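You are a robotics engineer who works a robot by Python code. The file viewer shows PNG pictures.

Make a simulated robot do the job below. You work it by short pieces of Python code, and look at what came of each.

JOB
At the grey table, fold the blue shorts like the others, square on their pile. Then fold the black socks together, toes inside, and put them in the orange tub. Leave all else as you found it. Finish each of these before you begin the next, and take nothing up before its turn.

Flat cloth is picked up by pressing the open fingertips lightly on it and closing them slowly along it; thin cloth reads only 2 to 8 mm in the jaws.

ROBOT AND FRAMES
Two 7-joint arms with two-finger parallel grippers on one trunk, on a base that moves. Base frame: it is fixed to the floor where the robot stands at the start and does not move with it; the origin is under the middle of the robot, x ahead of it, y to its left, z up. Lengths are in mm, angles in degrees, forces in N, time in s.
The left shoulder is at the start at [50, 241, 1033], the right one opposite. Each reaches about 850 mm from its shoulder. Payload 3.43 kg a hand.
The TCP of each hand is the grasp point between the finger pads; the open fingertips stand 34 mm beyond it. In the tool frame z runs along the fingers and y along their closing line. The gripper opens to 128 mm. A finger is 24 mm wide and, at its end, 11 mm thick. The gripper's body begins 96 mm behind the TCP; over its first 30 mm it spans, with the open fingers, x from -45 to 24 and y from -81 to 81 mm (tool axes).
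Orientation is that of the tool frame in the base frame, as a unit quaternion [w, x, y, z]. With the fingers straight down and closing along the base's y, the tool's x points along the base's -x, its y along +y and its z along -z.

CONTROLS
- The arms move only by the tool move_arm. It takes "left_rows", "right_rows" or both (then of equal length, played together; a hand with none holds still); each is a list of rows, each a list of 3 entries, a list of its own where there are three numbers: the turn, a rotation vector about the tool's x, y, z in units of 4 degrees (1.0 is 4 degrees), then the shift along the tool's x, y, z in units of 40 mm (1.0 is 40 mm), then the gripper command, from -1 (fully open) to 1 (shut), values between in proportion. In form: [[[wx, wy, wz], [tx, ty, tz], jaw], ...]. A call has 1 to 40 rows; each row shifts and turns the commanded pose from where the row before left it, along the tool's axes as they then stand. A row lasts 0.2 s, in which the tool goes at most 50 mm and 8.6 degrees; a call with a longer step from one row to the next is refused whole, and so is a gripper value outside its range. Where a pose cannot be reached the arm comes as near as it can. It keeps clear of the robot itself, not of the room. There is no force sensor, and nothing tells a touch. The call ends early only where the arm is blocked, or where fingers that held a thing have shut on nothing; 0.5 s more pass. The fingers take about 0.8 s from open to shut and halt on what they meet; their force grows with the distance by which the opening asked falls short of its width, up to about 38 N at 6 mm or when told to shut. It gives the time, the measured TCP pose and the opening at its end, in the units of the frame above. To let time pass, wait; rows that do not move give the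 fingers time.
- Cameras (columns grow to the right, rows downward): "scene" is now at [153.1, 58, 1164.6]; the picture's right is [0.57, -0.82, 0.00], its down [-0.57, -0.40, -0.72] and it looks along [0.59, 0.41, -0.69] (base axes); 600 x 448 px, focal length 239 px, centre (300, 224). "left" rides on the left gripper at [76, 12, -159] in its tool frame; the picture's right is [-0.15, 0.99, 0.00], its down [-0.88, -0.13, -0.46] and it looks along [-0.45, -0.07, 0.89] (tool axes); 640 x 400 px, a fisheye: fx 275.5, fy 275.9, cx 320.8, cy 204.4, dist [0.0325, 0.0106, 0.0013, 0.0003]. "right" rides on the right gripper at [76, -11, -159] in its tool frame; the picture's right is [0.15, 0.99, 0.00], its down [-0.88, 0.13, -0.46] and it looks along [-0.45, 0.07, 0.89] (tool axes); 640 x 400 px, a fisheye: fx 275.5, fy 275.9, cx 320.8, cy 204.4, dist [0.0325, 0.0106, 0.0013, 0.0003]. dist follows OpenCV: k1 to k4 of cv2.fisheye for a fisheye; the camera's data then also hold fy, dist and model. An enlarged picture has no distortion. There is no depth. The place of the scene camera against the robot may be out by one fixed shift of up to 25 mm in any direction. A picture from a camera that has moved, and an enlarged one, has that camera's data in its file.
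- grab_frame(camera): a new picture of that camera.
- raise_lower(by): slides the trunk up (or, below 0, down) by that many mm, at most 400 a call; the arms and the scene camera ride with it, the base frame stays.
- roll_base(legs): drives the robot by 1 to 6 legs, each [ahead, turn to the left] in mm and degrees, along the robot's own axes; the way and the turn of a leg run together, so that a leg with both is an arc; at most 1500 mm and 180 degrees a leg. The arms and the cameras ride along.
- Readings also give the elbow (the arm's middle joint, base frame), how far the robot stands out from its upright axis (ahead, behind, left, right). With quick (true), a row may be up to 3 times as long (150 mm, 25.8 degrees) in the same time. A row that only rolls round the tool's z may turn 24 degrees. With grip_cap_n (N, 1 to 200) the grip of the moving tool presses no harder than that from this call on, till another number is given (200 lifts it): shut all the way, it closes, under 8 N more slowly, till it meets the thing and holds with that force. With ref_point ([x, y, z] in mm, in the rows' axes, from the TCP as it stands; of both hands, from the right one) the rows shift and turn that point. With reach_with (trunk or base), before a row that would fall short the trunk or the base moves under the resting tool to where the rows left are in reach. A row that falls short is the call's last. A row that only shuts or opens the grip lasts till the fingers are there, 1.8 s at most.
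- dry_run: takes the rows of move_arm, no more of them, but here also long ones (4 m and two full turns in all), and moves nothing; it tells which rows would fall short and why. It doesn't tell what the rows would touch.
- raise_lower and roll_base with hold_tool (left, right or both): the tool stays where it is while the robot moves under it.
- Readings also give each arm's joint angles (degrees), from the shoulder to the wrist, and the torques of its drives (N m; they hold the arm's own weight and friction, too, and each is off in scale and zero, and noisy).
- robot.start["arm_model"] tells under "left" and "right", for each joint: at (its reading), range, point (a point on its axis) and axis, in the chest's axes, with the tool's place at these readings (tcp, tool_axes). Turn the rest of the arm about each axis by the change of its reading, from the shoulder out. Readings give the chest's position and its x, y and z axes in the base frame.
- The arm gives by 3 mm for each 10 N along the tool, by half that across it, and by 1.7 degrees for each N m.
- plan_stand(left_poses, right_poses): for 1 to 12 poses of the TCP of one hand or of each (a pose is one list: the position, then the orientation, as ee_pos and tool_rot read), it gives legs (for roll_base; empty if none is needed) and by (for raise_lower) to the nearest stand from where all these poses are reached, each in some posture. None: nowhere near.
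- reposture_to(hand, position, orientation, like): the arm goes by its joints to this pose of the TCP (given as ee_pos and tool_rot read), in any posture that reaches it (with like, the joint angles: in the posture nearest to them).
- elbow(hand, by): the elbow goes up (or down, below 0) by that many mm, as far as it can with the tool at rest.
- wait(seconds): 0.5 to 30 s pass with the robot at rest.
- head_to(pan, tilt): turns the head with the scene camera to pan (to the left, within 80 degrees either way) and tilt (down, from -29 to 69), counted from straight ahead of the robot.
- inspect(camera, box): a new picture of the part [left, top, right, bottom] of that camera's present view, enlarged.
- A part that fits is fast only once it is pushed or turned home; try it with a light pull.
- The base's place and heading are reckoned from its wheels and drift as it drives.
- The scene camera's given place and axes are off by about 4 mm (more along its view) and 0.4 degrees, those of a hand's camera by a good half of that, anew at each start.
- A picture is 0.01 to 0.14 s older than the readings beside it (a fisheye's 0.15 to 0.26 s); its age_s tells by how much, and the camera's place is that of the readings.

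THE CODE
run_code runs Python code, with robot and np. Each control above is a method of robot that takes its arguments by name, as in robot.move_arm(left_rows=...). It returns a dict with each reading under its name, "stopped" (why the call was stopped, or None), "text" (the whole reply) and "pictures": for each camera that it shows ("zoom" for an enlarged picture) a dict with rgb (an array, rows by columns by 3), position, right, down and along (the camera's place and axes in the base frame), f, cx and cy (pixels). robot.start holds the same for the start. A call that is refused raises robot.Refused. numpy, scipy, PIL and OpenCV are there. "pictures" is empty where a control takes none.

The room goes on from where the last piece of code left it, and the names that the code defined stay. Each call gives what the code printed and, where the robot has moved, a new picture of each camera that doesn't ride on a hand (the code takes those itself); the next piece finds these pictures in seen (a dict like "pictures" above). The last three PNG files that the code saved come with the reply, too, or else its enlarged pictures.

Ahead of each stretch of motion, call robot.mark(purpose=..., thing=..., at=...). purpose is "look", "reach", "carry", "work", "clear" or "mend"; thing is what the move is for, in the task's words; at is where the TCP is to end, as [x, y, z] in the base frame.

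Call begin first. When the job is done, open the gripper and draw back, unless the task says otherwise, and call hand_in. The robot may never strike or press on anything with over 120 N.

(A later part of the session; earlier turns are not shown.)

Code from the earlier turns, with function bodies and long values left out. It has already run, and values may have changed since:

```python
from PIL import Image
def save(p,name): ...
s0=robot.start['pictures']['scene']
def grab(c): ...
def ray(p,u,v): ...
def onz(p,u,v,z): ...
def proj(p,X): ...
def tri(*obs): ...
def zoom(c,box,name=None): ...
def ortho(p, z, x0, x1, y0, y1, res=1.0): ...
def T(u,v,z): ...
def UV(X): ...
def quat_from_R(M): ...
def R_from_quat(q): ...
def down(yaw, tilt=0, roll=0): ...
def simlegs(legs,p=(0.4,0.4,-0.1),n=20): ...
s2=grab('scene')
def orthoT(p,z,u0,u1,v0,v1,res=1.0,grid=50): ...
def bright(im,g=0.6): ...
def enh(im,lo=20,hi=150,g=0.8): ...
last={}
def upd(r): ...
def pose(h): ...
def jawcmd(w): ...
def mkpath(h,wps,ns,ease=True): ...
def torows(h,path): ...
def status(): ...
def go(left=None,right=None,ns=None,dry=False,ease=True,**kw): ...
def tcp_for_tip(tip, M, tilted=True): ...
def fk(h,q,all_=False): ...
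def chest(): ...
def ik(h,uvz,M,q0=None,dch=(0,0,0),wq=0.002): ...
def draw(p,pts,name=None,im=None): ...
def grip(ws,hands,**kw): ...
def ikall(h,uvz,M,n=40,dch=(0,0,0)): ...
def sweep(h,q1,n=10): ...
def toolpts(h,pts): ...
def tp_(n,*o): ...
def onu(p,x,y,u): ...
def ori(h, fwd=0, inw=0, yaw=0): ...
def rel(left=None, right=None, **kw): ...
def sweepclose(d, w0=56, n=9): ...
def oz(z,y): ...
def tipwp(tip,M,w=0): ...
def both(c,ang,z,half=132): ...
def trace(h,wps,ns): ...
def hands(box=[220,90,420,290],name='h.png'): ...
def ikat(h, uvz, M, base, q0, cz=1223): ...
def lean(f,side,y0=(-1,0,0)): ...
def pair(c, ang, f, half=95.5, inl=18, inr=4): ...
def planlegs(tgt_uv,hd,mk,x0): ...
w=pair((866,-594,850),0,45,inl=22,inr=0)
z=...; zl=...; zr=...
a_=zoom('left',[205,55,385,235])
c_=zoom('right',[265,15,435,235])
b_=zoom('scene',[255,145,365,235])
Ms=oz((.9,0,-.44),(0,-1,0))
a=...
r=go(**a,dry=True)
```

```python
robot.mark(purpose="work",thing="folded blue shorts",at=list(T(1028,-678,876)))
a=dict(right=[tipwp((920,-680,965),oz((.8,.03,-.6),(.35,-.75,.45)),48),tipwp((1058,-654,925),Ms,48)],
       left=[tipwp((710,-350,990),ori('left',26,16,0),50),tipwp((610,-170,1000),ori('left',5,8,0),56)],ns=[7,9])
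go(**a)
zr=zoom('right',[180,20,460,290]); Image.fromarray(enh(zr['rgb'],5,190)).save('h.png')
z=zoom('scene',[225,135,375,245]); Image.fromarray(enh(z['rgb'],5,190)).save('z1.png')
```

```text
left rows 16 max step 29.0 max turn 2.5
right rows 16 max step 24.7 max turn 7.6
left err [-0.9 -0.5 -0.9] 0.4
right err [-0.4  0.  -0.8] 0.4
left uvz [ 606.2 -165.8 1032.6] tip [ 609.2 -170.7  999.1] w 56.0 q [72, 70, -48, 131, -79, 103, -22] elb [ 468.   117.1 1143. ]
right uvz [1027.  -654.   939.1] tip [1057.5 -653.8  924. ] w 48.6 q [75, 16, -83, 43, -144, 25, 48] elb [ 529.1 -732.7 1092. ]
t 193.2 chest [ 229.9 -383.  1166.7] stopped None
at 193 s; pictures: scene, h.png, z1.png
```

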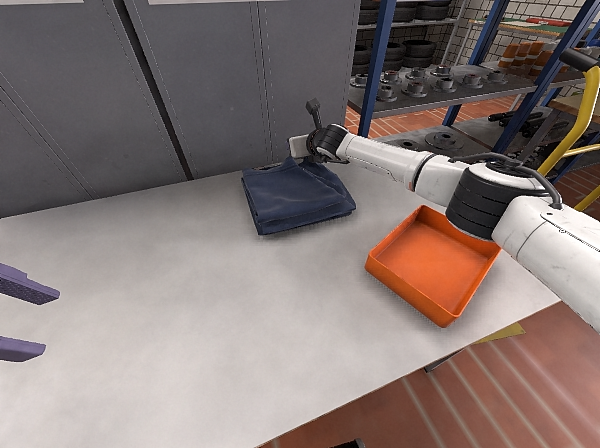

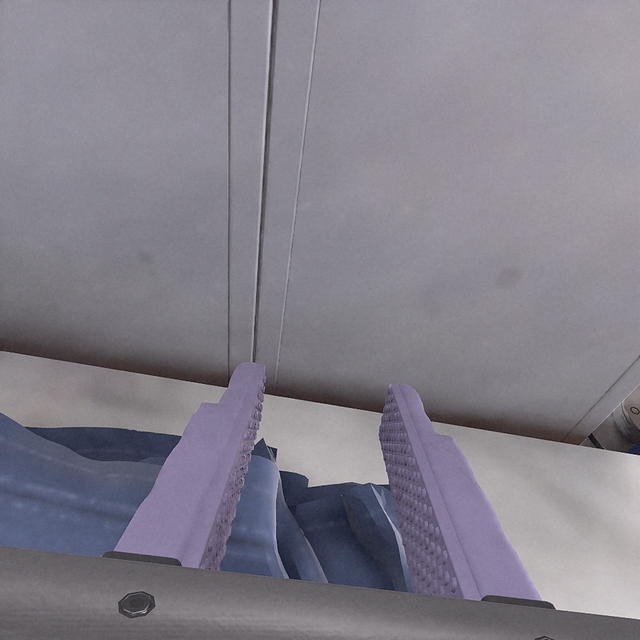

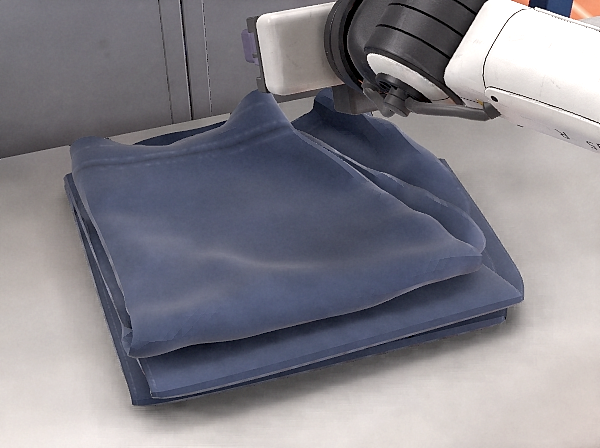

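```python
a=dict(right=[tipwp((1060,-654,864),Ms,48),tipwp((1060,-674,863),Ms,48),tipwp((1048,-680,915),Ms,48),tipwp((880,-740,1000),oz((.7,0,-.7),(0,-1,0)),48)],ns=[5,4,3,7])
r=go(**a,dry=True)
if 'every row' in r['text']:
    go(**a)
    z=zoom('scene',[225,135,375,245]); Image.fromarray(enh(z['rgb'],5,190)).save('z1.png')
    zr=zoom('right',[100,20,460,290]); Image.fromarray(enh(zr['rgb'],5,190)).save('h.png')
```

```text
right rows 19 max step 38.6 max turn 2.7
every row is in reach
right rows 19 max step 38.6 max turn 2.7
right err [-0.6  1.2 -0.2] 0.3
left uvz [ 606.2 -165.9 1032.3] tip [ 609.2 -170.8  998.8] w 56.0 q [72, 70, -48, 131, -79, 103, -22] elb [ 468.   117.1 1143. ]
right uvz [ 855.3 -738.8 1023.8] tip [ 879.4 -738.9  999.8] w 47.9 q [88, 50, -82, 91, -118, 59, 39] elb [ 425.9 -882.1 1161. ]
t 197.6 chest [ 229.8 -383.1 1166.8] stopped None
at 198 s; pictures: scene, z1.png, h.png
```

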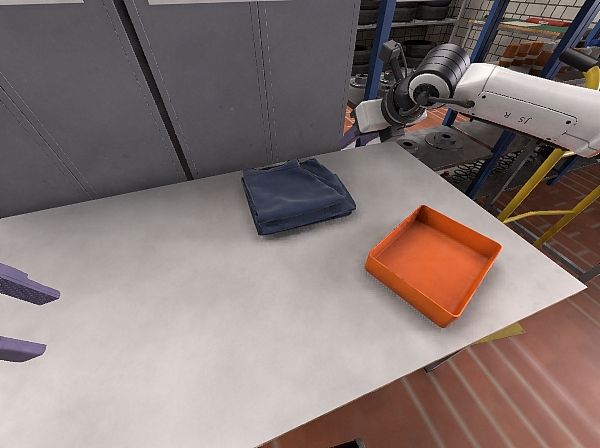

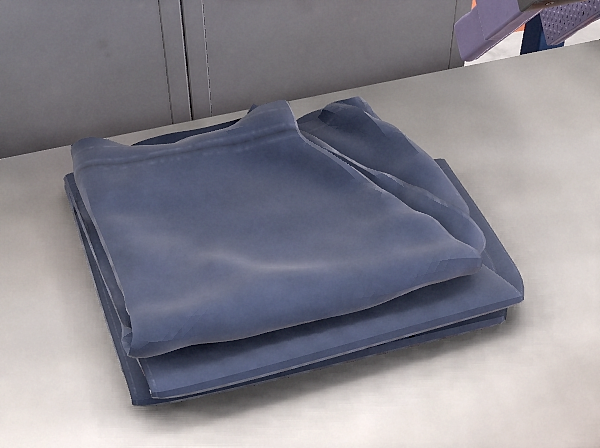

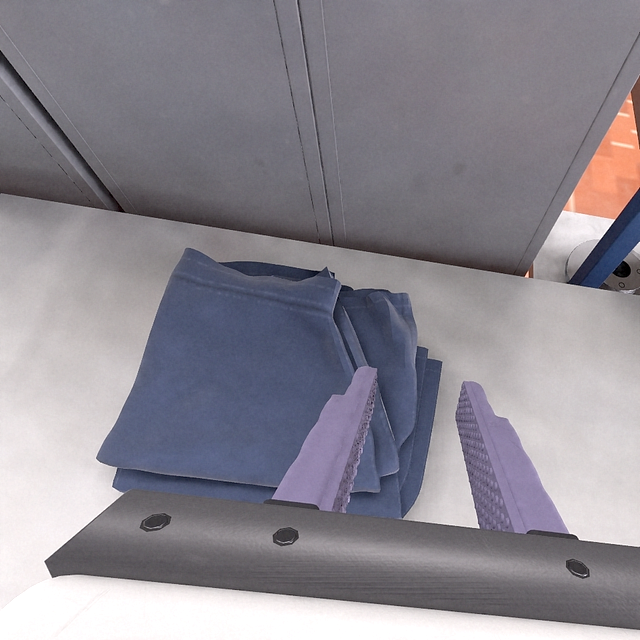

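```python
s8=grab('scene'); zt=zoom('scene',[350,190,520,340]); save(zt,'z1.png')
for xy in [(421,205),(502,246),(452,318),(368,255)]: print('rim7',UV(onz(s8,*xy,870)))
tp_('rim far-left',(s8,368,255),(s2,488,273)); tp_('rim far',(s8,421,205),(s2,577,235))
print([UV(onz(s8,*xy,800)) for xy in [(365,268),(444,327)]])
Image.fromarray(bright(orthoT(s0,803,400,950,0,560,0.9))).save('o.png')
```

```text
rim7 [ 733.1 -894.3  870. ]
rim7 [ 555.8 -972.7  870. ]
rim7 [ 464.8 -742.   870. ]
rim7 [ 637.5 -674.2  870. ]
rim far-left [ 635.4 -668.9  877.8] [2.4, 2.4]
rim far [ 734.5 -896.   868.4] [0.1, 0.1]
[array([ 646.3, -687.6,  800. ]), array([ 467.9, -764.9,  800. ])]
at 198 s; pictures: z1.png, o.png
```

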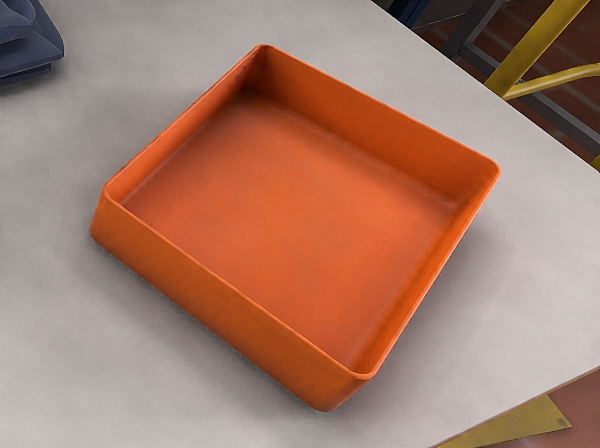

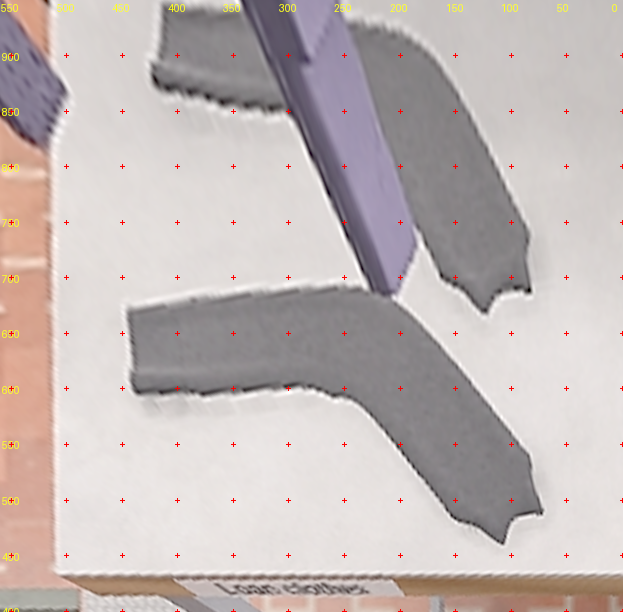

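```python
p0=last['robot x, y, heading']; print(p0)
hd=23.2-14
for t1,t2 in [(70,30),(85,20),(95,5)]:
    legs=planlegs((218,200),hd,lambda q:[[-110,t1],[q[0],t2],[q[1],hd-p0[2]-t1-t2]],[400,200])
```

```text
[364.2, -262.3, 15.4]
[[-110.0, 70.0], [723.0, 30.0], [-119.0, -106.0]] cost 0.0 max u 501 min axis u 140 end [121.6 269.7   9.2]
[[-110.0, 85.0], [611.0, 20.0], [62.0, -111.0]] cost 0.0 max u 397 min axis u 149 end [121.6 269.7   9.2]
[[-110.0, 95.0], [600.0, 5.0], [88.0, -106.0]] cost 0.0 max u 385 min axis u 156 end [121.6 269.7   9.2]
at 198 s; pictures: none, as the robot has not moved
```

```python
robot.mark(purpose="reach",thing="black socks",at=list(T(700,110,900)))
r=upd(robot.roll_base(legs=[[-110,95],[600,5],[88,-106]])); status(); print(last['robot x, y, heading'])
if r['stopped']: print(r['text'])
upd(robot.head_to(pan=18,tilt=50))
s9=grab('scene')
Image.fromarray(bright(orthoT(s9,803,380,1000,-20,560,0.8))).save('o.png')
```

```text
left uvz [ 599.8  370.  1032.1] tip [602.  364.9 998.6] w 56.0 q [72, 70, -48, 131, -79, 104, -22] elb [ 497.   667.2 1143. ]
right uvz [ 778.6 -228.8 1024.2] tip [ 802.5 -231.9 1000.2] w 47.9 q [88, 50, -82, 91, -118, 59, 39] elb [ 335.5 -319.  1160. ]
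t 209.6 chest [ 199.7  199.9 1166.7] stopped None
[107.6, 261.2, 8.7]
at 211 s; pictures: scene, o.png
```

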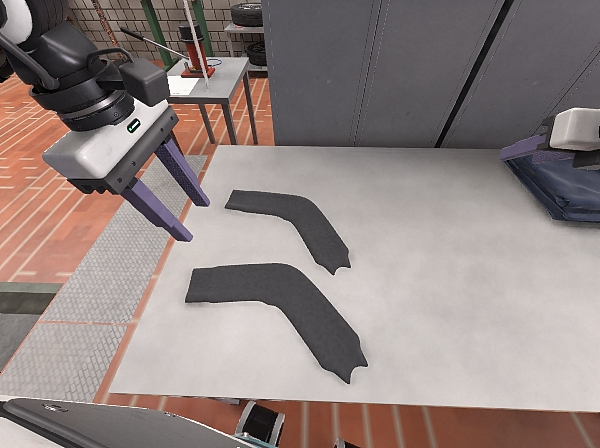

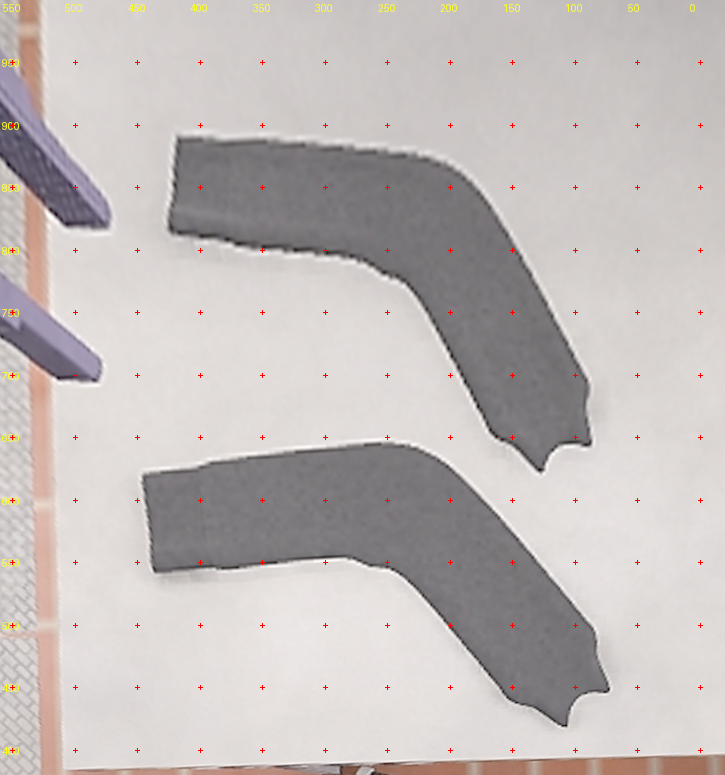

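```python
zk=zoom('scene',[170,175,390,400]); 
Image.fromarray(bright(orthoT(zk,804,390,920,40,480,0.6,grid=20),0.55)).save('o.png')
a_=zoom('scene',[175,250,265,315]); b_=zoom('scene',[295,325,385,392])
Image.fromarray(np.hstack([enh(a_['rgb'],10,130),enh(b_['rgb'],10,130)])).save('z1.png')
L9=grab('left'); zl9=zoom('left',[100,0,520,290]); Image.fromarray(bright(orthoT(zl9,804,390,920,40,480,0.6,grid=20),0.55)).save('h.png')
```

```text
at 211 s; pictures: o.png, z1.png, h.png
```

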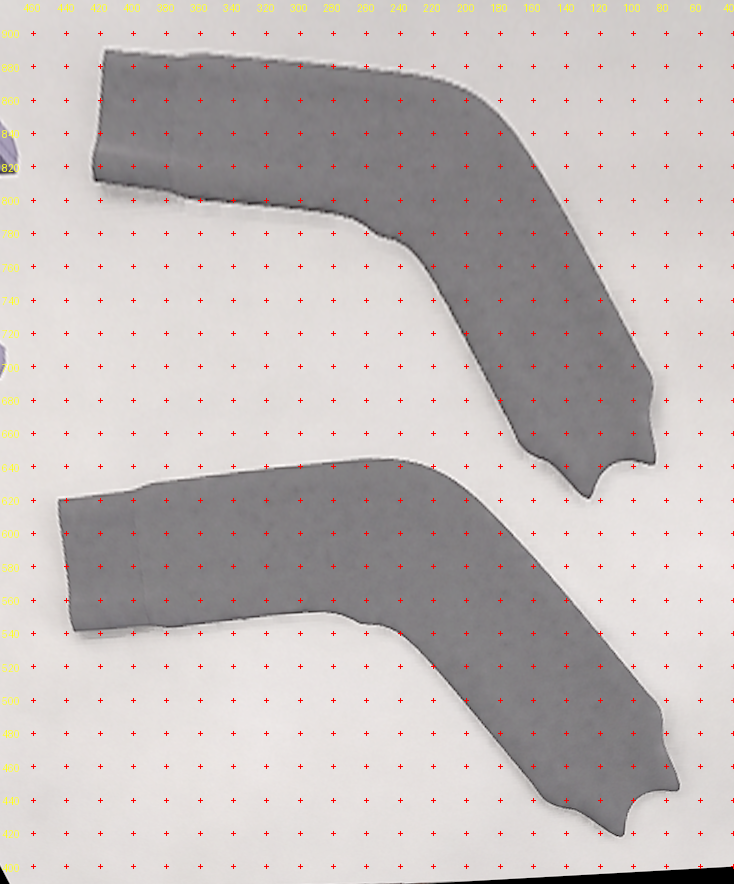

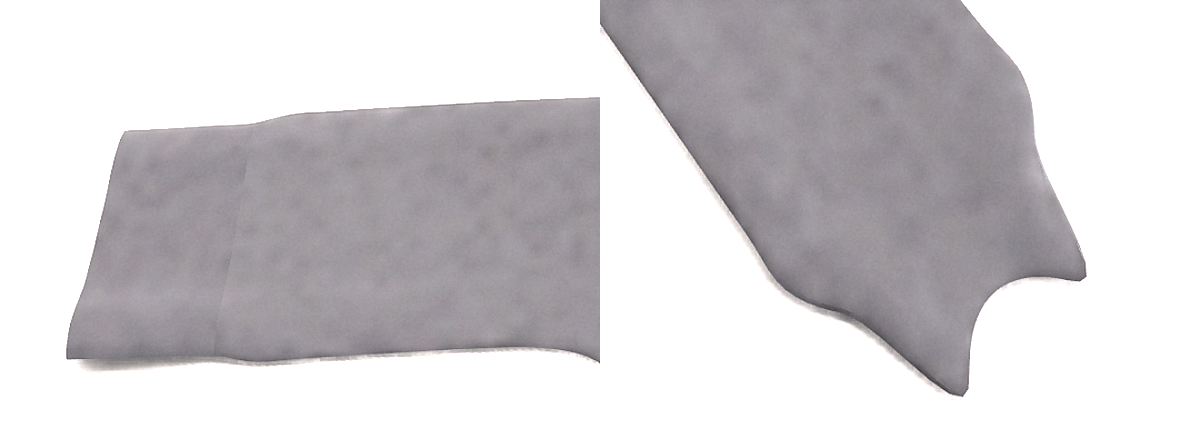

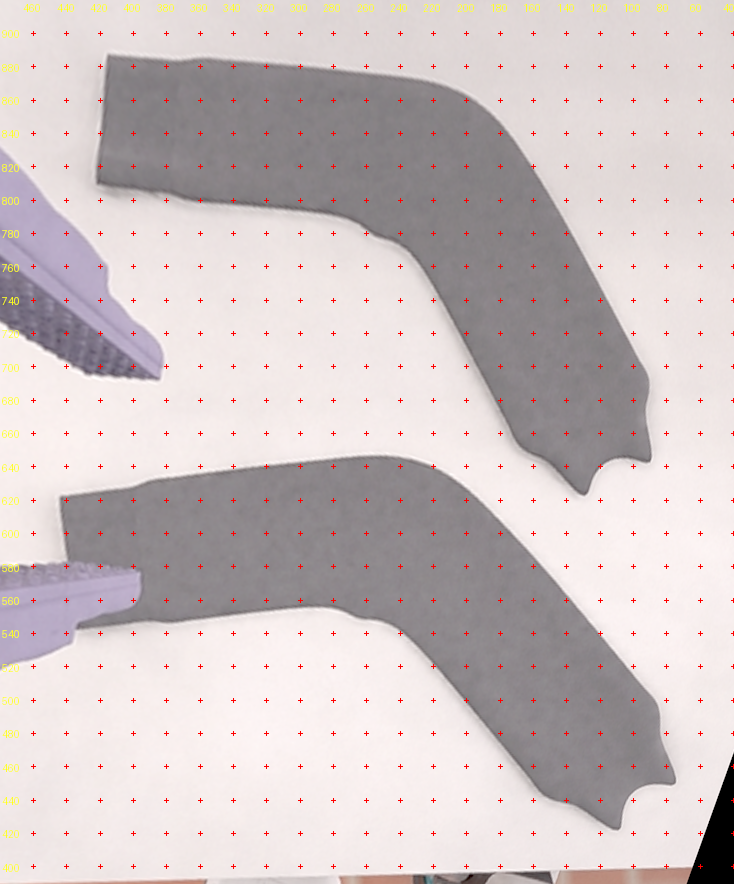

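```python
robot.mark(purpose="reach",thing="far black sock",at=list(T(659,112,834)))
def hv(a): return np.array([np.cos(np.radians(a)),np.sin(np.radians(a)),0])
MLc=ori('left',0,0,84); MRt=ori('right',0,0,28)
a=dict(left=[tipwp((760,390,950),ori('left',3,4,45),56),tipwp((856,400,865),MLc,56)],
       right=[tipwp((715,-30,960),ori('right',15,0,-25),56),tipwp((659,112,865),MRt,56)],ns=[9,9])
r=go(**a,dry=True)
if 'every row' in r['text']:
    go(**a)
    zl=zoom('left',[190,40,450,290]); zr=zoom('right',[190,40,450,290])
    Image.fromarray(np.hstack([bright(orthoT(zl,804,760,940,290,490,0.4,20)),bright(orthoT(zr,804,580,760,20,220,0.4,20))])).save('o.png')
```

```text
left rows 18 max step 24.6 max turn 5.8
right rows 18 max step 32.3 max turn 8.8
every row is in reach
left rows 18 max step 24.6 max turn 5.8
right rows 18 max step 32.3 max turn 8.8
Traceback (most recent call last):
  File "code93", line 9, in <module>
    go(**a)
    ~~^^^^^
  File "code17", line 46, in go
    r=upd(robot.move_arm(**a,**kw))
          ~~~~~~~~~~~~~~^^^^^^^^^^
Refused: row 1 steps farther than a row can; nothing moved
at 211 s; pictures: scene
```

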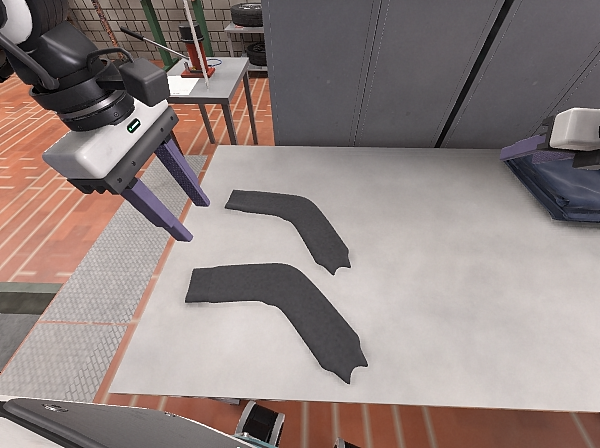

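```python
a['ns']=[10,9]
go(**a)
zl=zoom('left',[190,40,450,290]); zr=zoom('right',[190,40,450,290])
Image.fromarray(np.hstack([bright(orthoT(zl,804,760,940,290,490,0.4,20)),bright(orthoT(zr,804,580,760,20,220,0.4,20))])).save('o.png')
```

```text
left rows 19 max step 22.1 max turn 5.2
right rows 19 max step 29.0 max turn 7.9
left err [ 0.4  0.1 -0.4] 0.0
right err [-0.4  0.2  0.1] 0.2
left uvz [856.4 400.1 898.6] tip [856.4 400.1 864.6] w 56.0 q [72, 40, -61, 60, -111, 98, 25] elb [ 589.8  536.  1099. ]
right uvz [658.6 112.2 899.1] tip [658.7 112.2 865.1] w 56.7 q [88, 5, -93, 78, -91, 86, -60] elb [ 484.9 -132.8 1156. ]
t 215.4 chest [ 200.   199.8 1167.1] stopped None
at 215 s; pictures: scene, o.png
```

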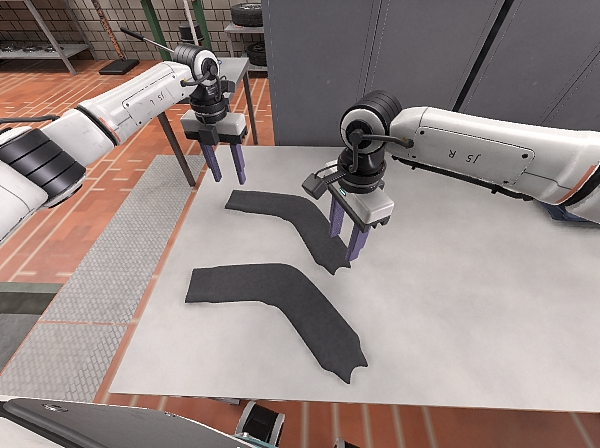

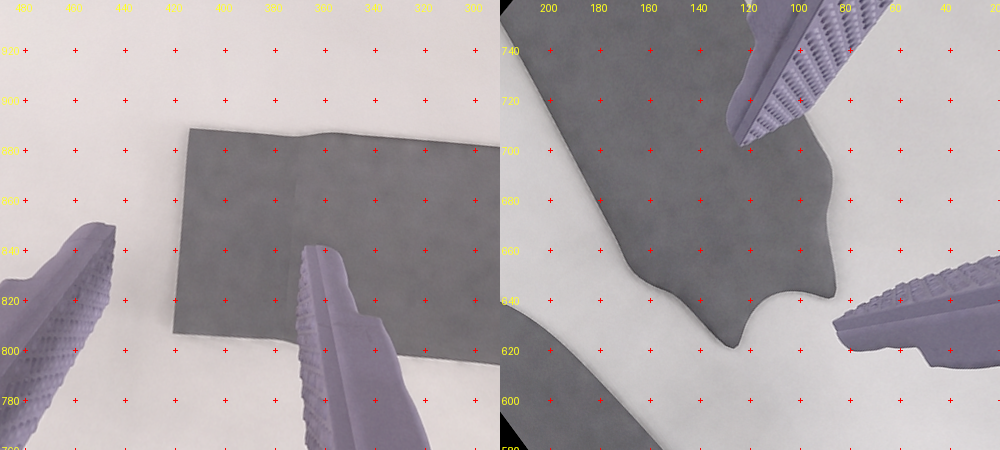

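```python
go(left=[tipwp((855,399,812),MLc,56),tipwp((855,399,799.5),MLc,56)],right=[tipwp((659,113,812),MRt,56),tipwp((659,113,799.5),MRt,56)],ns=[3,2])
rel(left=sweepclose(-24*hv(84)),right=sweepclose(24*hv(28)))
hands([180,60,460,290]);
```

```text
left rows 5 max step 23.4 max turn 0.0
right rows 5 max step 23.6 max turn 0.1
left err [-0.4  0.3  2.5] 0.3
right err [0.4 0.1 2.2] 0.3
left uvz [854.6 399.3 836. ] tip [854.6 399.2 802. ] w 56.0 q [66, 38, -62, 58, -112, 91, 24] elb [ 584.7  531.6 1075. ]
right uvz [659.4 113.1 835.7] tip [659.6 113.1 801.7] w 52.8 q [82, 4, -97, 75, -96, 80, -60] elb [ 483.6 -125.7 1123. ]
t 217.3 chest [ 199.3  199.8 1167.1] stopped None
left uvz [852.3 375.8 836.4] tip [852.5 375.9 802.4] w 3.5 q [67, 36, -62, 58, -113, 91, 26] elb [ 588.5  520.2 1073. ]
right uvz [680.3 124.3 835.7] tip [680.1 124.3 801.7] w 3.8 q [82, -1, -97, 66, -95, 81, -65] elb [ 488.9 -100.7 1121. ]
t 220.1 chest [ 199.1  199.7 1167.1] stopped None
at 220 s; pictures: scene, h.png
```

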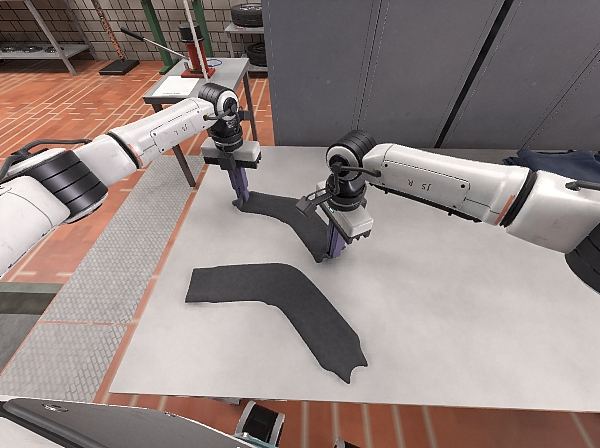

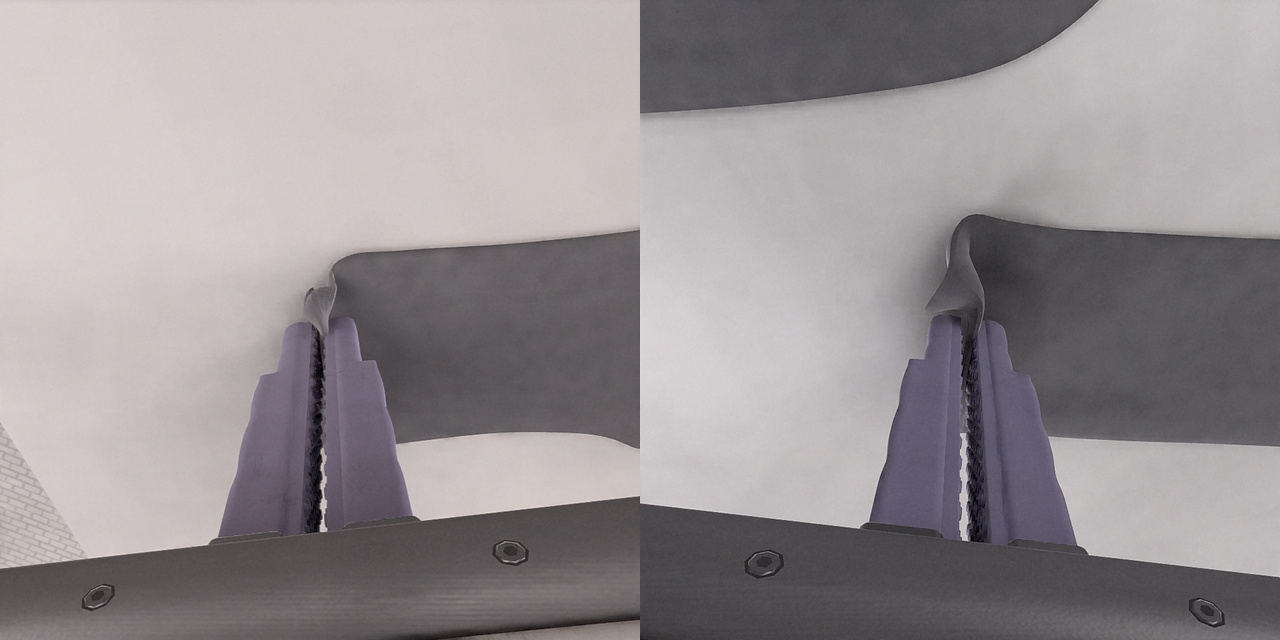

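```python
robot.mark(purpose="carry",thing="far black sock",at=list(T(477,116,848)))
TL=np.array([593.4,398.5,0]); TR=np.array([477,116.4,0]); nn=hv(-22.5)
MLn=ori('left',0,0,96); MRn=ori('right',0,0,40)
a=dict(left=[tipwp((845,376,860),MLc),tipwp(TL+75*nn+[0,0,935],MLn)],right=[tipwp((674,123,860),MRt),tipwp(TR+75*nn+[0,0,935],MRn)],ns=[4,10])
r=go(**a,dry=True)
if 'every row' in r['text']:
    go(**a); zl,zr=hands([100,20,540,300])
    z=zoom('scene',[150,180,420,400]); Image.fromarray(bright(z['rgb'],.7)).save('z1.png')
```

```text
left rows 14 max step 28.0 max turn 1.2
right rows 14 max step 21.2 max turn 1.2
every row is in reach
left rows 14 max step 28.0 max turn 1.2
right rows 14 max step 21.2 max turn 1.2
left err [ 0.4 -1.3 -1.5] 0.5
right err [-0.  -0.1 -2.4] 0.2
left uvz [663.1 368.5 967.5] tip [662.8 368.5 933.5] w 3.5 q [72, 60, -61, 115, -92, 106, 74] elb [ 536.9  628.3 1123. ]
right uvz [546.3  87.6 966.6] tip [546.4  87.6 932.6] w 3.8 q [94, 18, -88, 110, -85, 92, -54] elb [ 455.6 -198.5 1190. ]
t 223.3 chest [ 200.   199.9 1166.5] stopped None
at 224 s; pictures: scene, h.png, z1.png
```

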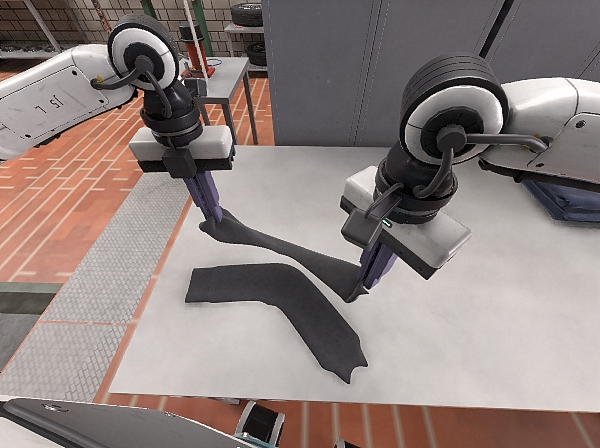

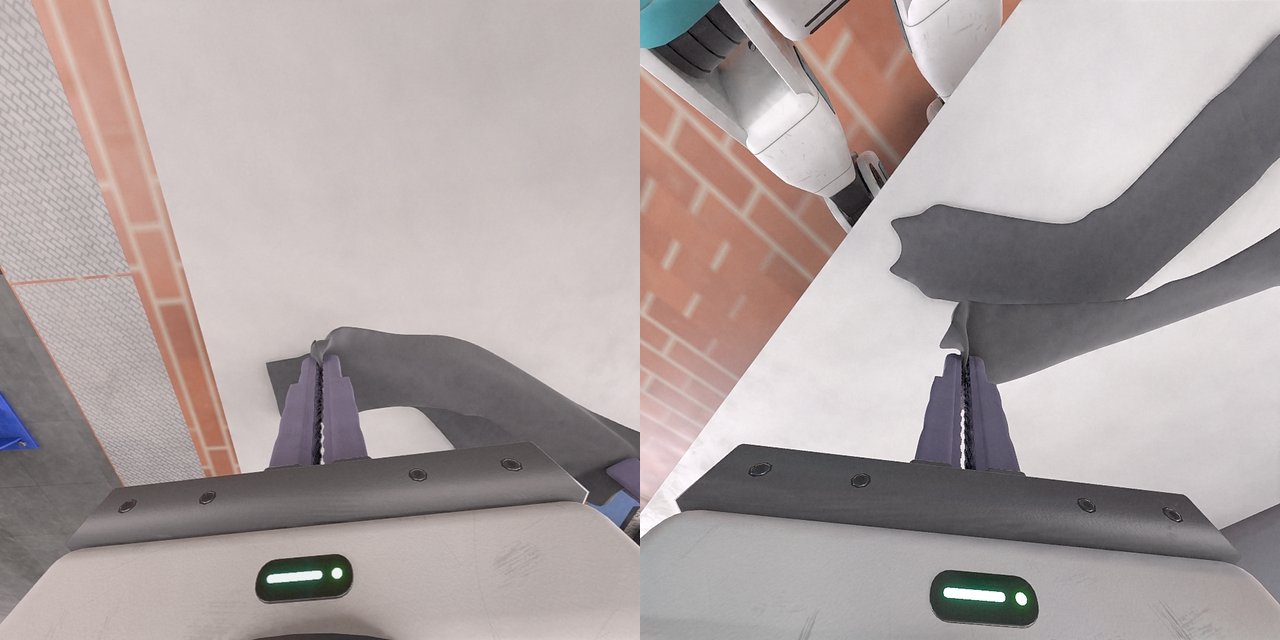

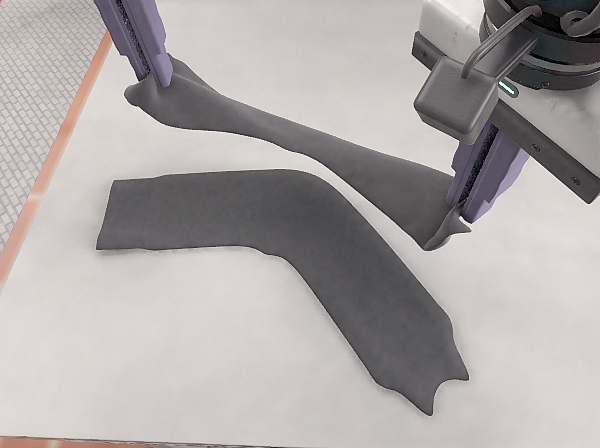

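```python
a=dict(left=[tipwp(TL+38*nn+[0,0,885],MLn),tipwp(TL+8*nn+[0,0,840],MLn),tipwp(TL+[0,0,812],MLn)],
       right=[tipwp(TR+38*nn+[0,0,885],MRn),tipwp(TR+8*nn+[0,0,840],MRn),tipwp(TR+[0,0,812],MRn)],ns=[4,4,4])
r=go(**a,dry=True)
if 'every row' in r['text']:
    go(**a); zl,zr=hands([100,20,540,300])
    z=zoom('scene',[150,200,420,420]); Image.fromarray(bright(z['rgb'],.6)).save('z1.png')
```

```text
left rows 12 max step 20.3 max turn 0.1
right rows 12 max step 19.8 max turn 0.1
every row is in reach
left rows 12 max step 20.3 max turn 0.1
right rows 12 max step 19.8 max turn 0.1
left err [ 0.9 -0.1 -0.3] 0.2
right err [-0.3  0.3  0. ] 0.2
left uvz [594.3 398.4 845.7] tip [594.3 398.4 811.7] w 3.5 q [54, 72, -68, 129, -107, 87, 77] elb [ 477.3  674.5 1104. ]
right uvz [476.7 116.7 846. ] tip [476.8 116.8 812. ] w 3.8 q [83, 15, -101, 119, -102, 82, -38] elb [ 463.5 -180.2 1127. ]
t 226.8 chest [ 199.9  199.8 1166.6] stopped None
at 227 s; pictures: scene, h.png, z1.png
```

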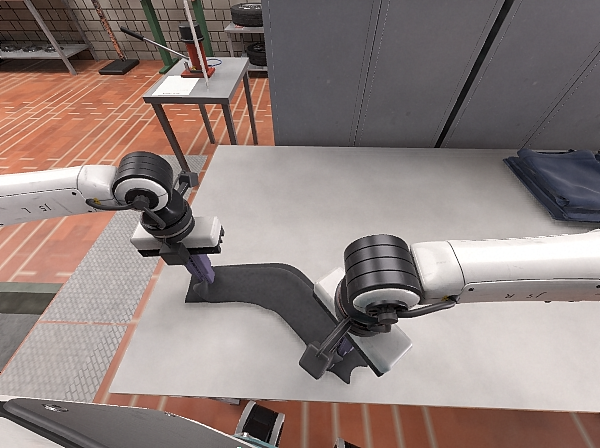

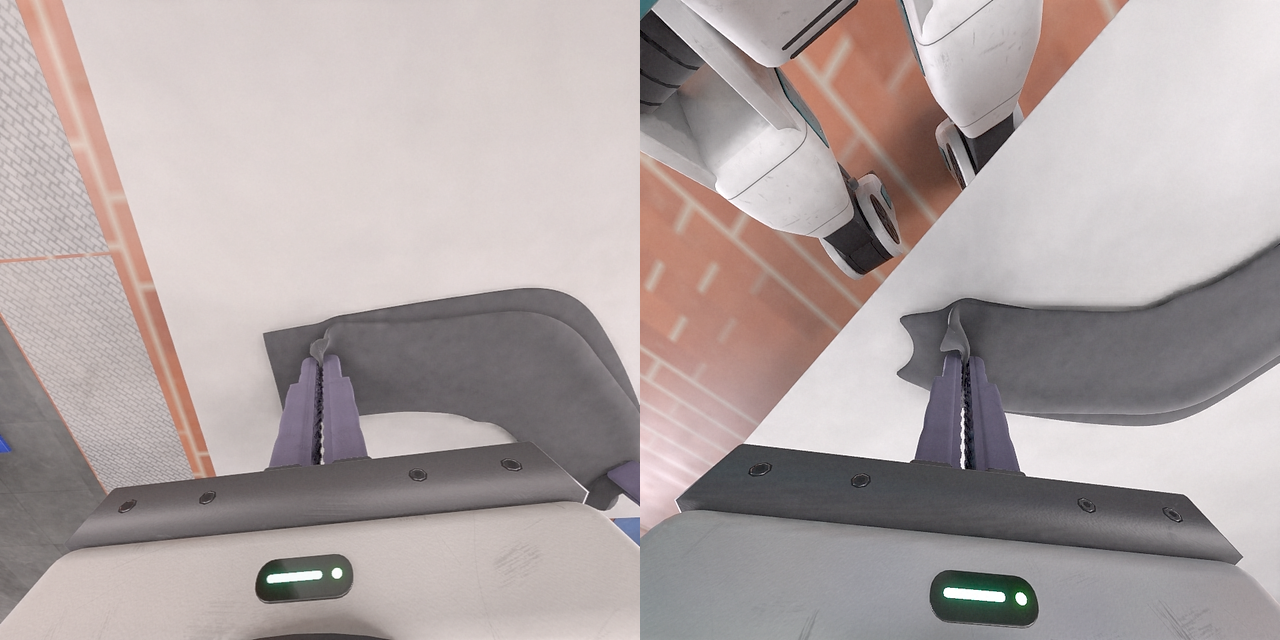

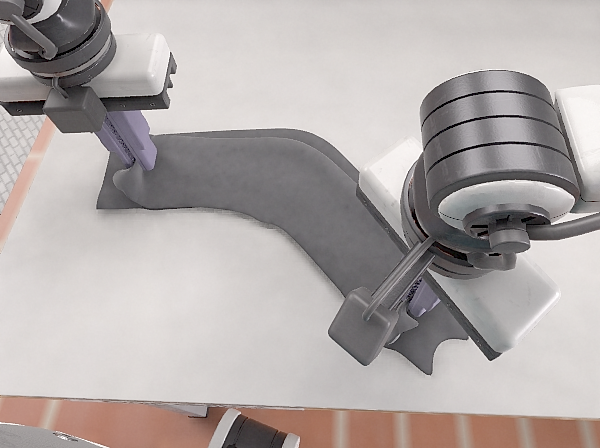

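```python
robot.mark(purpose="reach",thing="toes of both socks",at=list(T(458,101,836)))
a=dict(left=[tipwp(TL+2*hv(96)+[0,0,813],MLn,18),tipwp(TL+26*hv(96)+[0,0,816],MLn,58),tipwp(TL+30*hv(96)+[0,0,880],MLn,62)],
       right=[tipwp(TR-2*hv(40)+[0,0,813],MRn,18),tipwp(TR-26*hv(40)+[0,0,816],MRn,58),tipwp(TR-26*hv(40)+[0,0,845],MRn,62)],ns=[2,5,3])
go(**a); zl,zr=hands([150,40,560,300])
Image.fromarray(np.hstack([bright(orthoT(zl,806,500,680,290,490,0.4,20),.55),bright(orthoT(zr,806,400,580,40,240,0.4,20),.55)])).save('o.png')
```

```text
left rows 10 max step 30.6 max turn 0.1
right rows 10 max step 13.7 max turn 0.1
left err [-0.3 -0.1  0.3] 0.3
right err [-0.   0.   0.7] 0.4
left uvz [590.  428.2 914.3] tip [590.1 428.2 880.3] w 61.6 q [59, 80, -61, 133, -95, 93, 73] elb [ 451.4  695.4 1138. ]
right uvz [457.   99.7 879.7] tip [456.9  99.6 845.7] w 62.3 q [87, 18, -98, 126, -98, 85, -37] elb [ 456.5 -198.9 1146. ]
t 229.6 chest [ 199.9  199.9 1166.6] stopped None
at 230 s; pictures: scene, h.png, o.png
```

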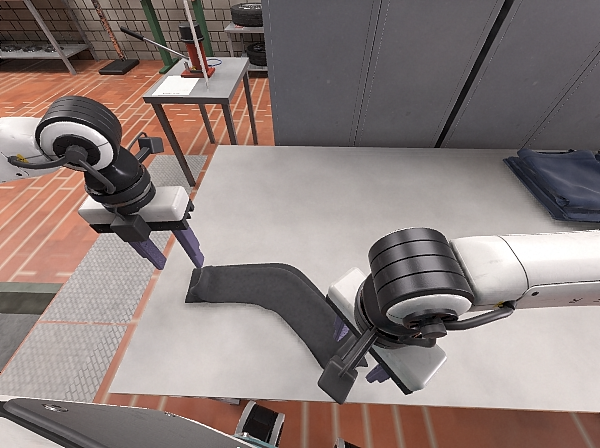

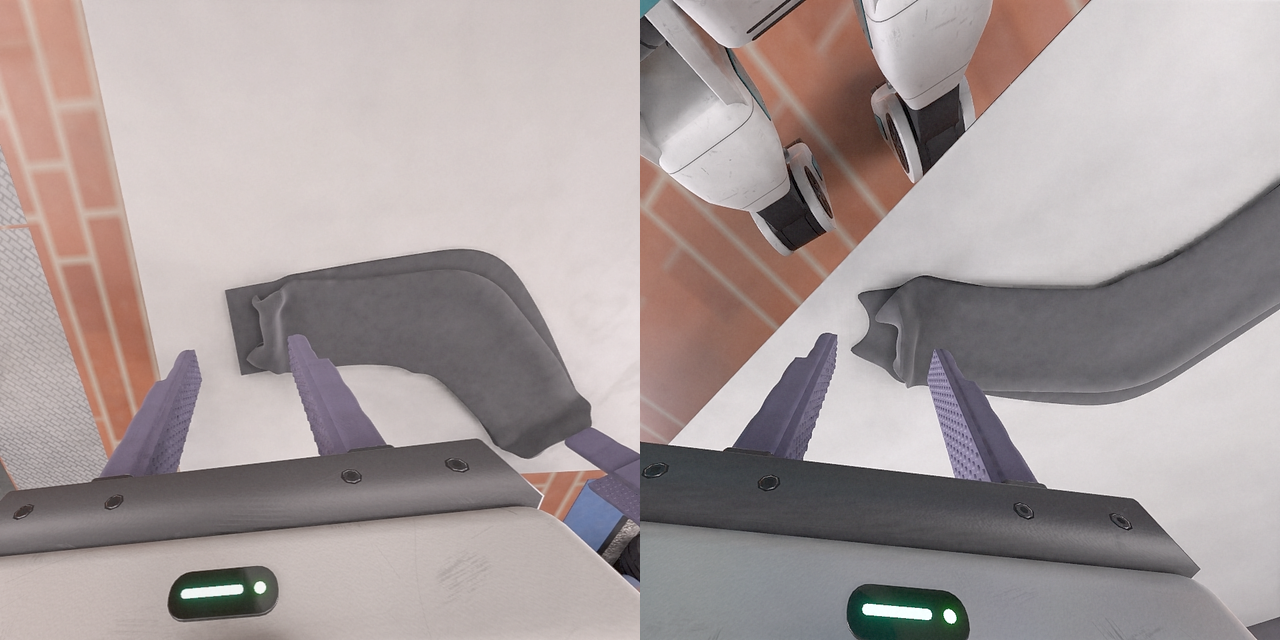

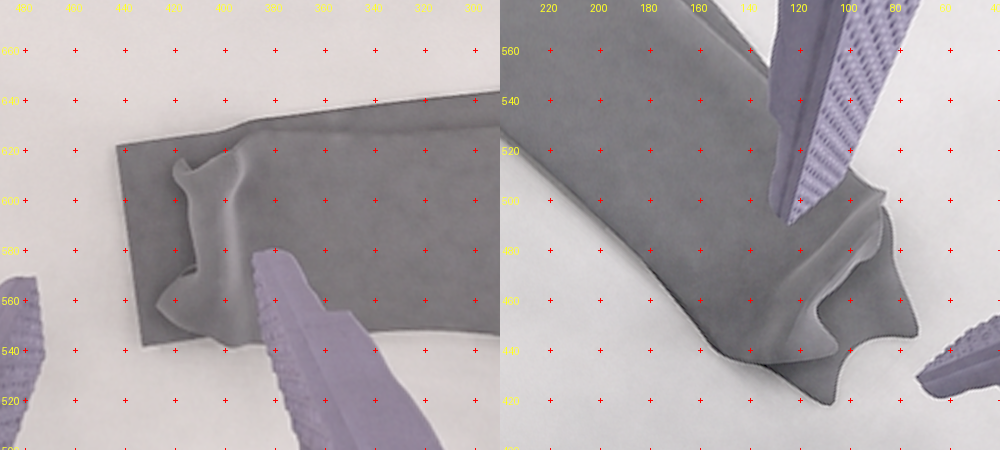

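```python
Mt=ori('right',3,0,41)
go(right=[tipwp((455,107,814),Mt,62),tipwp((455,107,801.3),Mt,62)],ns=[2,2])
rel(right=sweepclose(26*hv(41)+[0,0,-1],62,10))
zr=zoom('right',[180,60,520,290]); Image.fromarray(bright(zr['rgb'],.6)).save('h.png')
```

```text
right rows 4 max step 18.5 max turn 1.7
right err [-0.1  0.3  1. ] 0.3
left uvz [589.9 428.2 914.2] tip [590.  428.2 880.2] w 61.6 q [59, 80, -61, 133, -95, 93, 73] elb [ 451.4  695.4 1138. ]
right uvz [453.6 106.1 836.3] tip [455.1 107.4 802.4] w 62.3 q [82, 19, -103, 127, -109, 80, -35] elb [ 452.1 -199.2 1119. ]
t 230.7 chest [ 199.7  200.  1166.8] stopped None
left uvz [589.6 428.1 914.2] tip [589.7 428.1 880.2] w 61.6 q [59, 80, -61, 133, -95, 93, 73] elb [ 451.4  695.4 1138. ]
right uvz [472.9 123.2 837.2] tip [474.4 124.3 803.3] w 6.3 q [82, 15, -102, 121, -107, 80, -37] elb [ 461.8 -181.6 1119. ]
t 233.4 chest [ 199.5  199.9 1166.6] stopped None
at 233 s; pictures: scene, h.png
```

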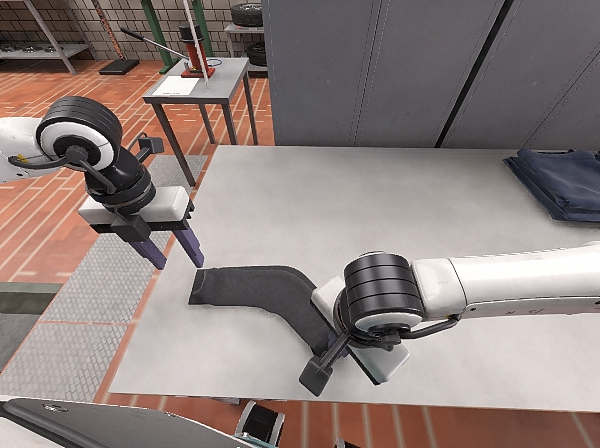

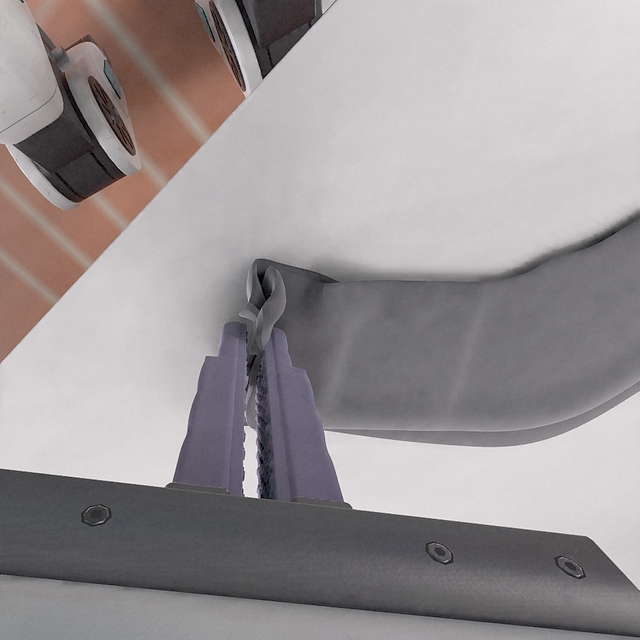

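```python
robot.mark(purpose="work",thing="toes of both socks",at=list(T(566,249,856)))
a=dict(right=[tipwp((493,142,853),ori('right',2,0,46)),tipwp((537,181,877),ori('right',0,0,54)),tipwp((558,230,858),ori('right',0,0,62)),tipwp((567,251,820),ori('right',0,0,67))],
       left=[tipwp((589,445,882),ori('left',-4,0,96),62),tipwp((588,462,884),ori('left',-8,0,96),62),tipwp((588,470,885),ori('left',-10,0,96),62),tipwp((588,470,885),ori('left',-10,0,96),62)],ns=[4,4,4,4])
r=go(**a,dry=True)
if 'every row' in r['text']:
    go(**a); zl,zr=hands([150,40,560,300])
    z=zoom('scene',[170,230,370,380]); Image.fromarray(bright(z['rgb'],.6)).save('z1.png')
```

```text
left rows 16 max step 6.3 max turn 1.0
right rows 16 max step 18.7 max turn 2.1
every row is in reach
left rows 16 max step 6.3 max turn 1.0
right rows 16 max step 18.7 max turn 2.1
left err [ 0.7 -0.2  0. ] 0.4
right err [ 0.   0.  -3.3] 0.4
left uvz [588.1 475.7 918.5] tip [588.8 470.  885. ] w 61.6 q [56, 99, -62, 131, -84, 74, 53] elb [ 370.   723.8 1191. ]
right uvz [567.  251.  850.7] tip [567.1 250.9 816.7] w 6.3 q [83, -13, -98, 81, -96, 82, -77] elb [ 495.   -38.1 1128. ]
t 237.1 chest [ 199.9  199.8 1166.6] stopped None
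at 237 s; pictures: scene, h.png, z1.png
```

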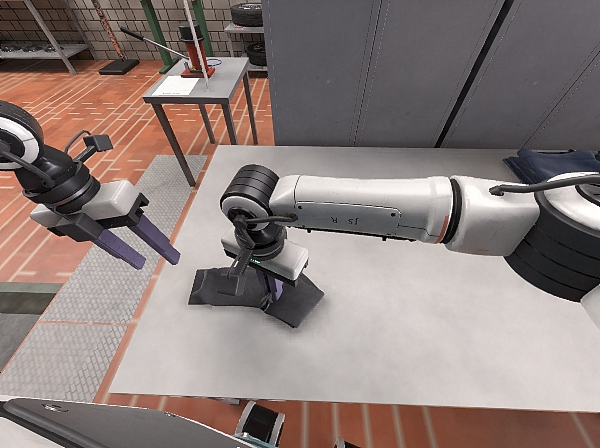

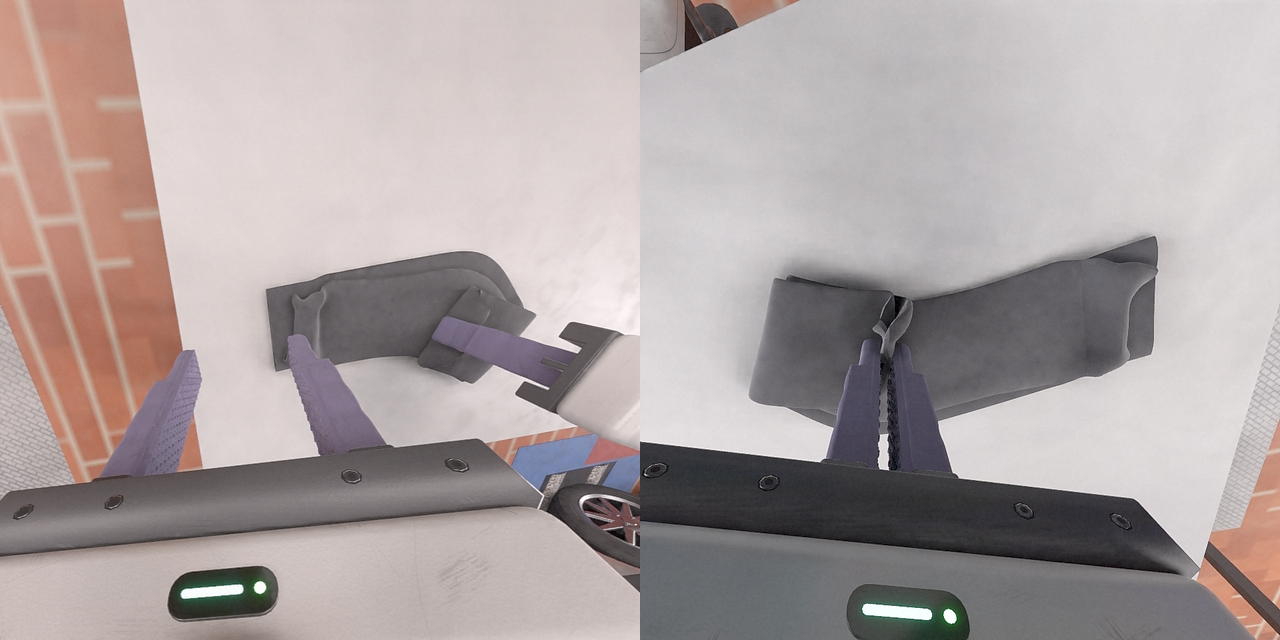

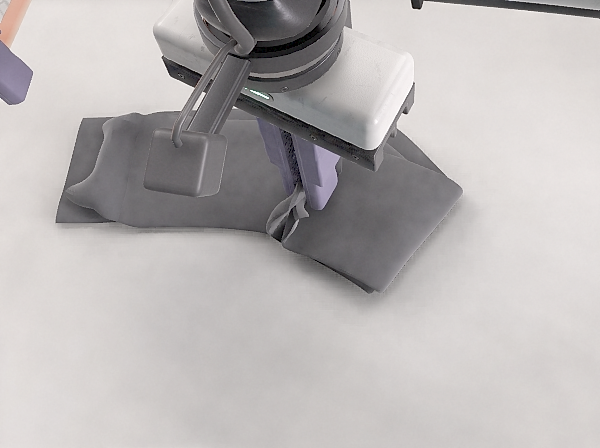

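```python
robot.mark(purpose="clear",thing="toes of both socks",at=list(T(540,60,950)))
P=np.array([567,251,0.]); d=hv(67); Mr_=ori('right',0,0,67)
Mcf=ori('left',-3,0,95)
a=dict(right=[tipwp(P+2*d+[0,0,820],Mr_,20),tipwp(P+18*d+[0,0,820],Mr_,44),tipwp(P+46*d+[0,0,822],Mr_,44),tipwp(P+44*d+[0,0,880],Mr_,50),tipwp((545,70,915),ori('right',0,5,50),60)],
       left=[tipwp((588,470,885),ori('left',-10,0,96),62)]*4+[tipwp((583,416,865),Mcf,62)],ns=[2,3,4,3,8])
r=go(**a,dry=True)
if 'every row' in r['text']:
    go(**a); zl,zr=hands([150,40,560,300])
    z=zoom('scene',[170,230,370,380]); Image.fromarray(bright(orthoT(z,808,470,680,120,480,0.45,20),.55)).save('z1.png')
    Image.fromarray(bright(orthoT(zl,808,470,680,120,480,0.45,20),.55)).save('o.png')
```

```text
left rows 20 max step 11.3 max turn 0.9
right rows 20 max step 41.7 max turn 2.2
right hand would fall short: row 7, 8 (row 7: the arm would meet the robot's body; short by 8.0 mm and 0.0 degrees; another posture of the arm reaches the last pose; with reach_with the robot looks for a place from which the rows are in reach)
at 237 s; pictures: scene
```

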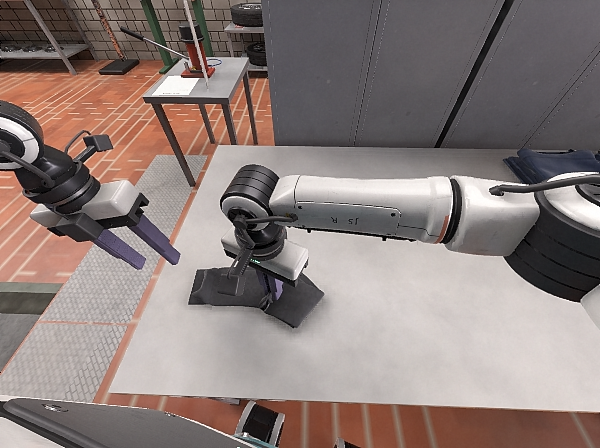

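```python
a=dict(right=[tipwp(P+2*d+[0,0,820],Mr_,20),tipwp(P+18*d+[0,0,822],ori('right',5,0,67),44),tipwp(P+46*d+[0,0,826],ori('right',12,0,67),44),tipwp(P+38*d+[0,0,882],ori('right',12,0,67),50),tipwp((545,70,915),ori('right',0,5,50),60)],
       left=[tipwp((588,470,885),ori('left',-10,0,96),62)]*4+[tipwp((583,416,865),Mcf,62)],ns=[2,3,4,3,8])
r=go(**a,dry=True)
if 'every row' in r['text']:
    go(**a); zl,zr=hands([150,40,560,300])
    z=zoom('scene',[170,230,370,380]); Image.fromarray(bright(orthoT(z,808,470,680,120,480,0.45,20),.55)).save('z1.png')
    Image.fromarray(bright(orthoT(zl,808,470,680,120,480,0.45,20),.55)).save('o.png')
```

```text
left rows 20 max step 11.3 max turn 0.9
right rows 20 max step 38.8 max turn 2.6
every row is in reach
left rows 20 max step 11.3 max turn 0.9
right rows 20 max step 38.8 max turn 2.6
left err [0.3 0.3 0.4] 0.2
right err [ 2.  -0.9 -0.5] 0.7
left uvz [583.2 418.1 899.4] tip [583.3 416.2 865.5] w 61.6 q [56, 81, -61, 134, -96, 87, 71] elb [ 444.1  698.5 1138. ]
right uvz [549.3  67.2 948.4] tip [546.7  69.2 914.6] w 58.8 q [91, 23, -88, 107, -84, 91, -71] elb [ 443.9 -220.7 1171. ]
t 241.6 chest [ 199.8  199.9 1166.6] stopped None
at 242 s; pictures: scene, h.png, z1.png, o.png
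```

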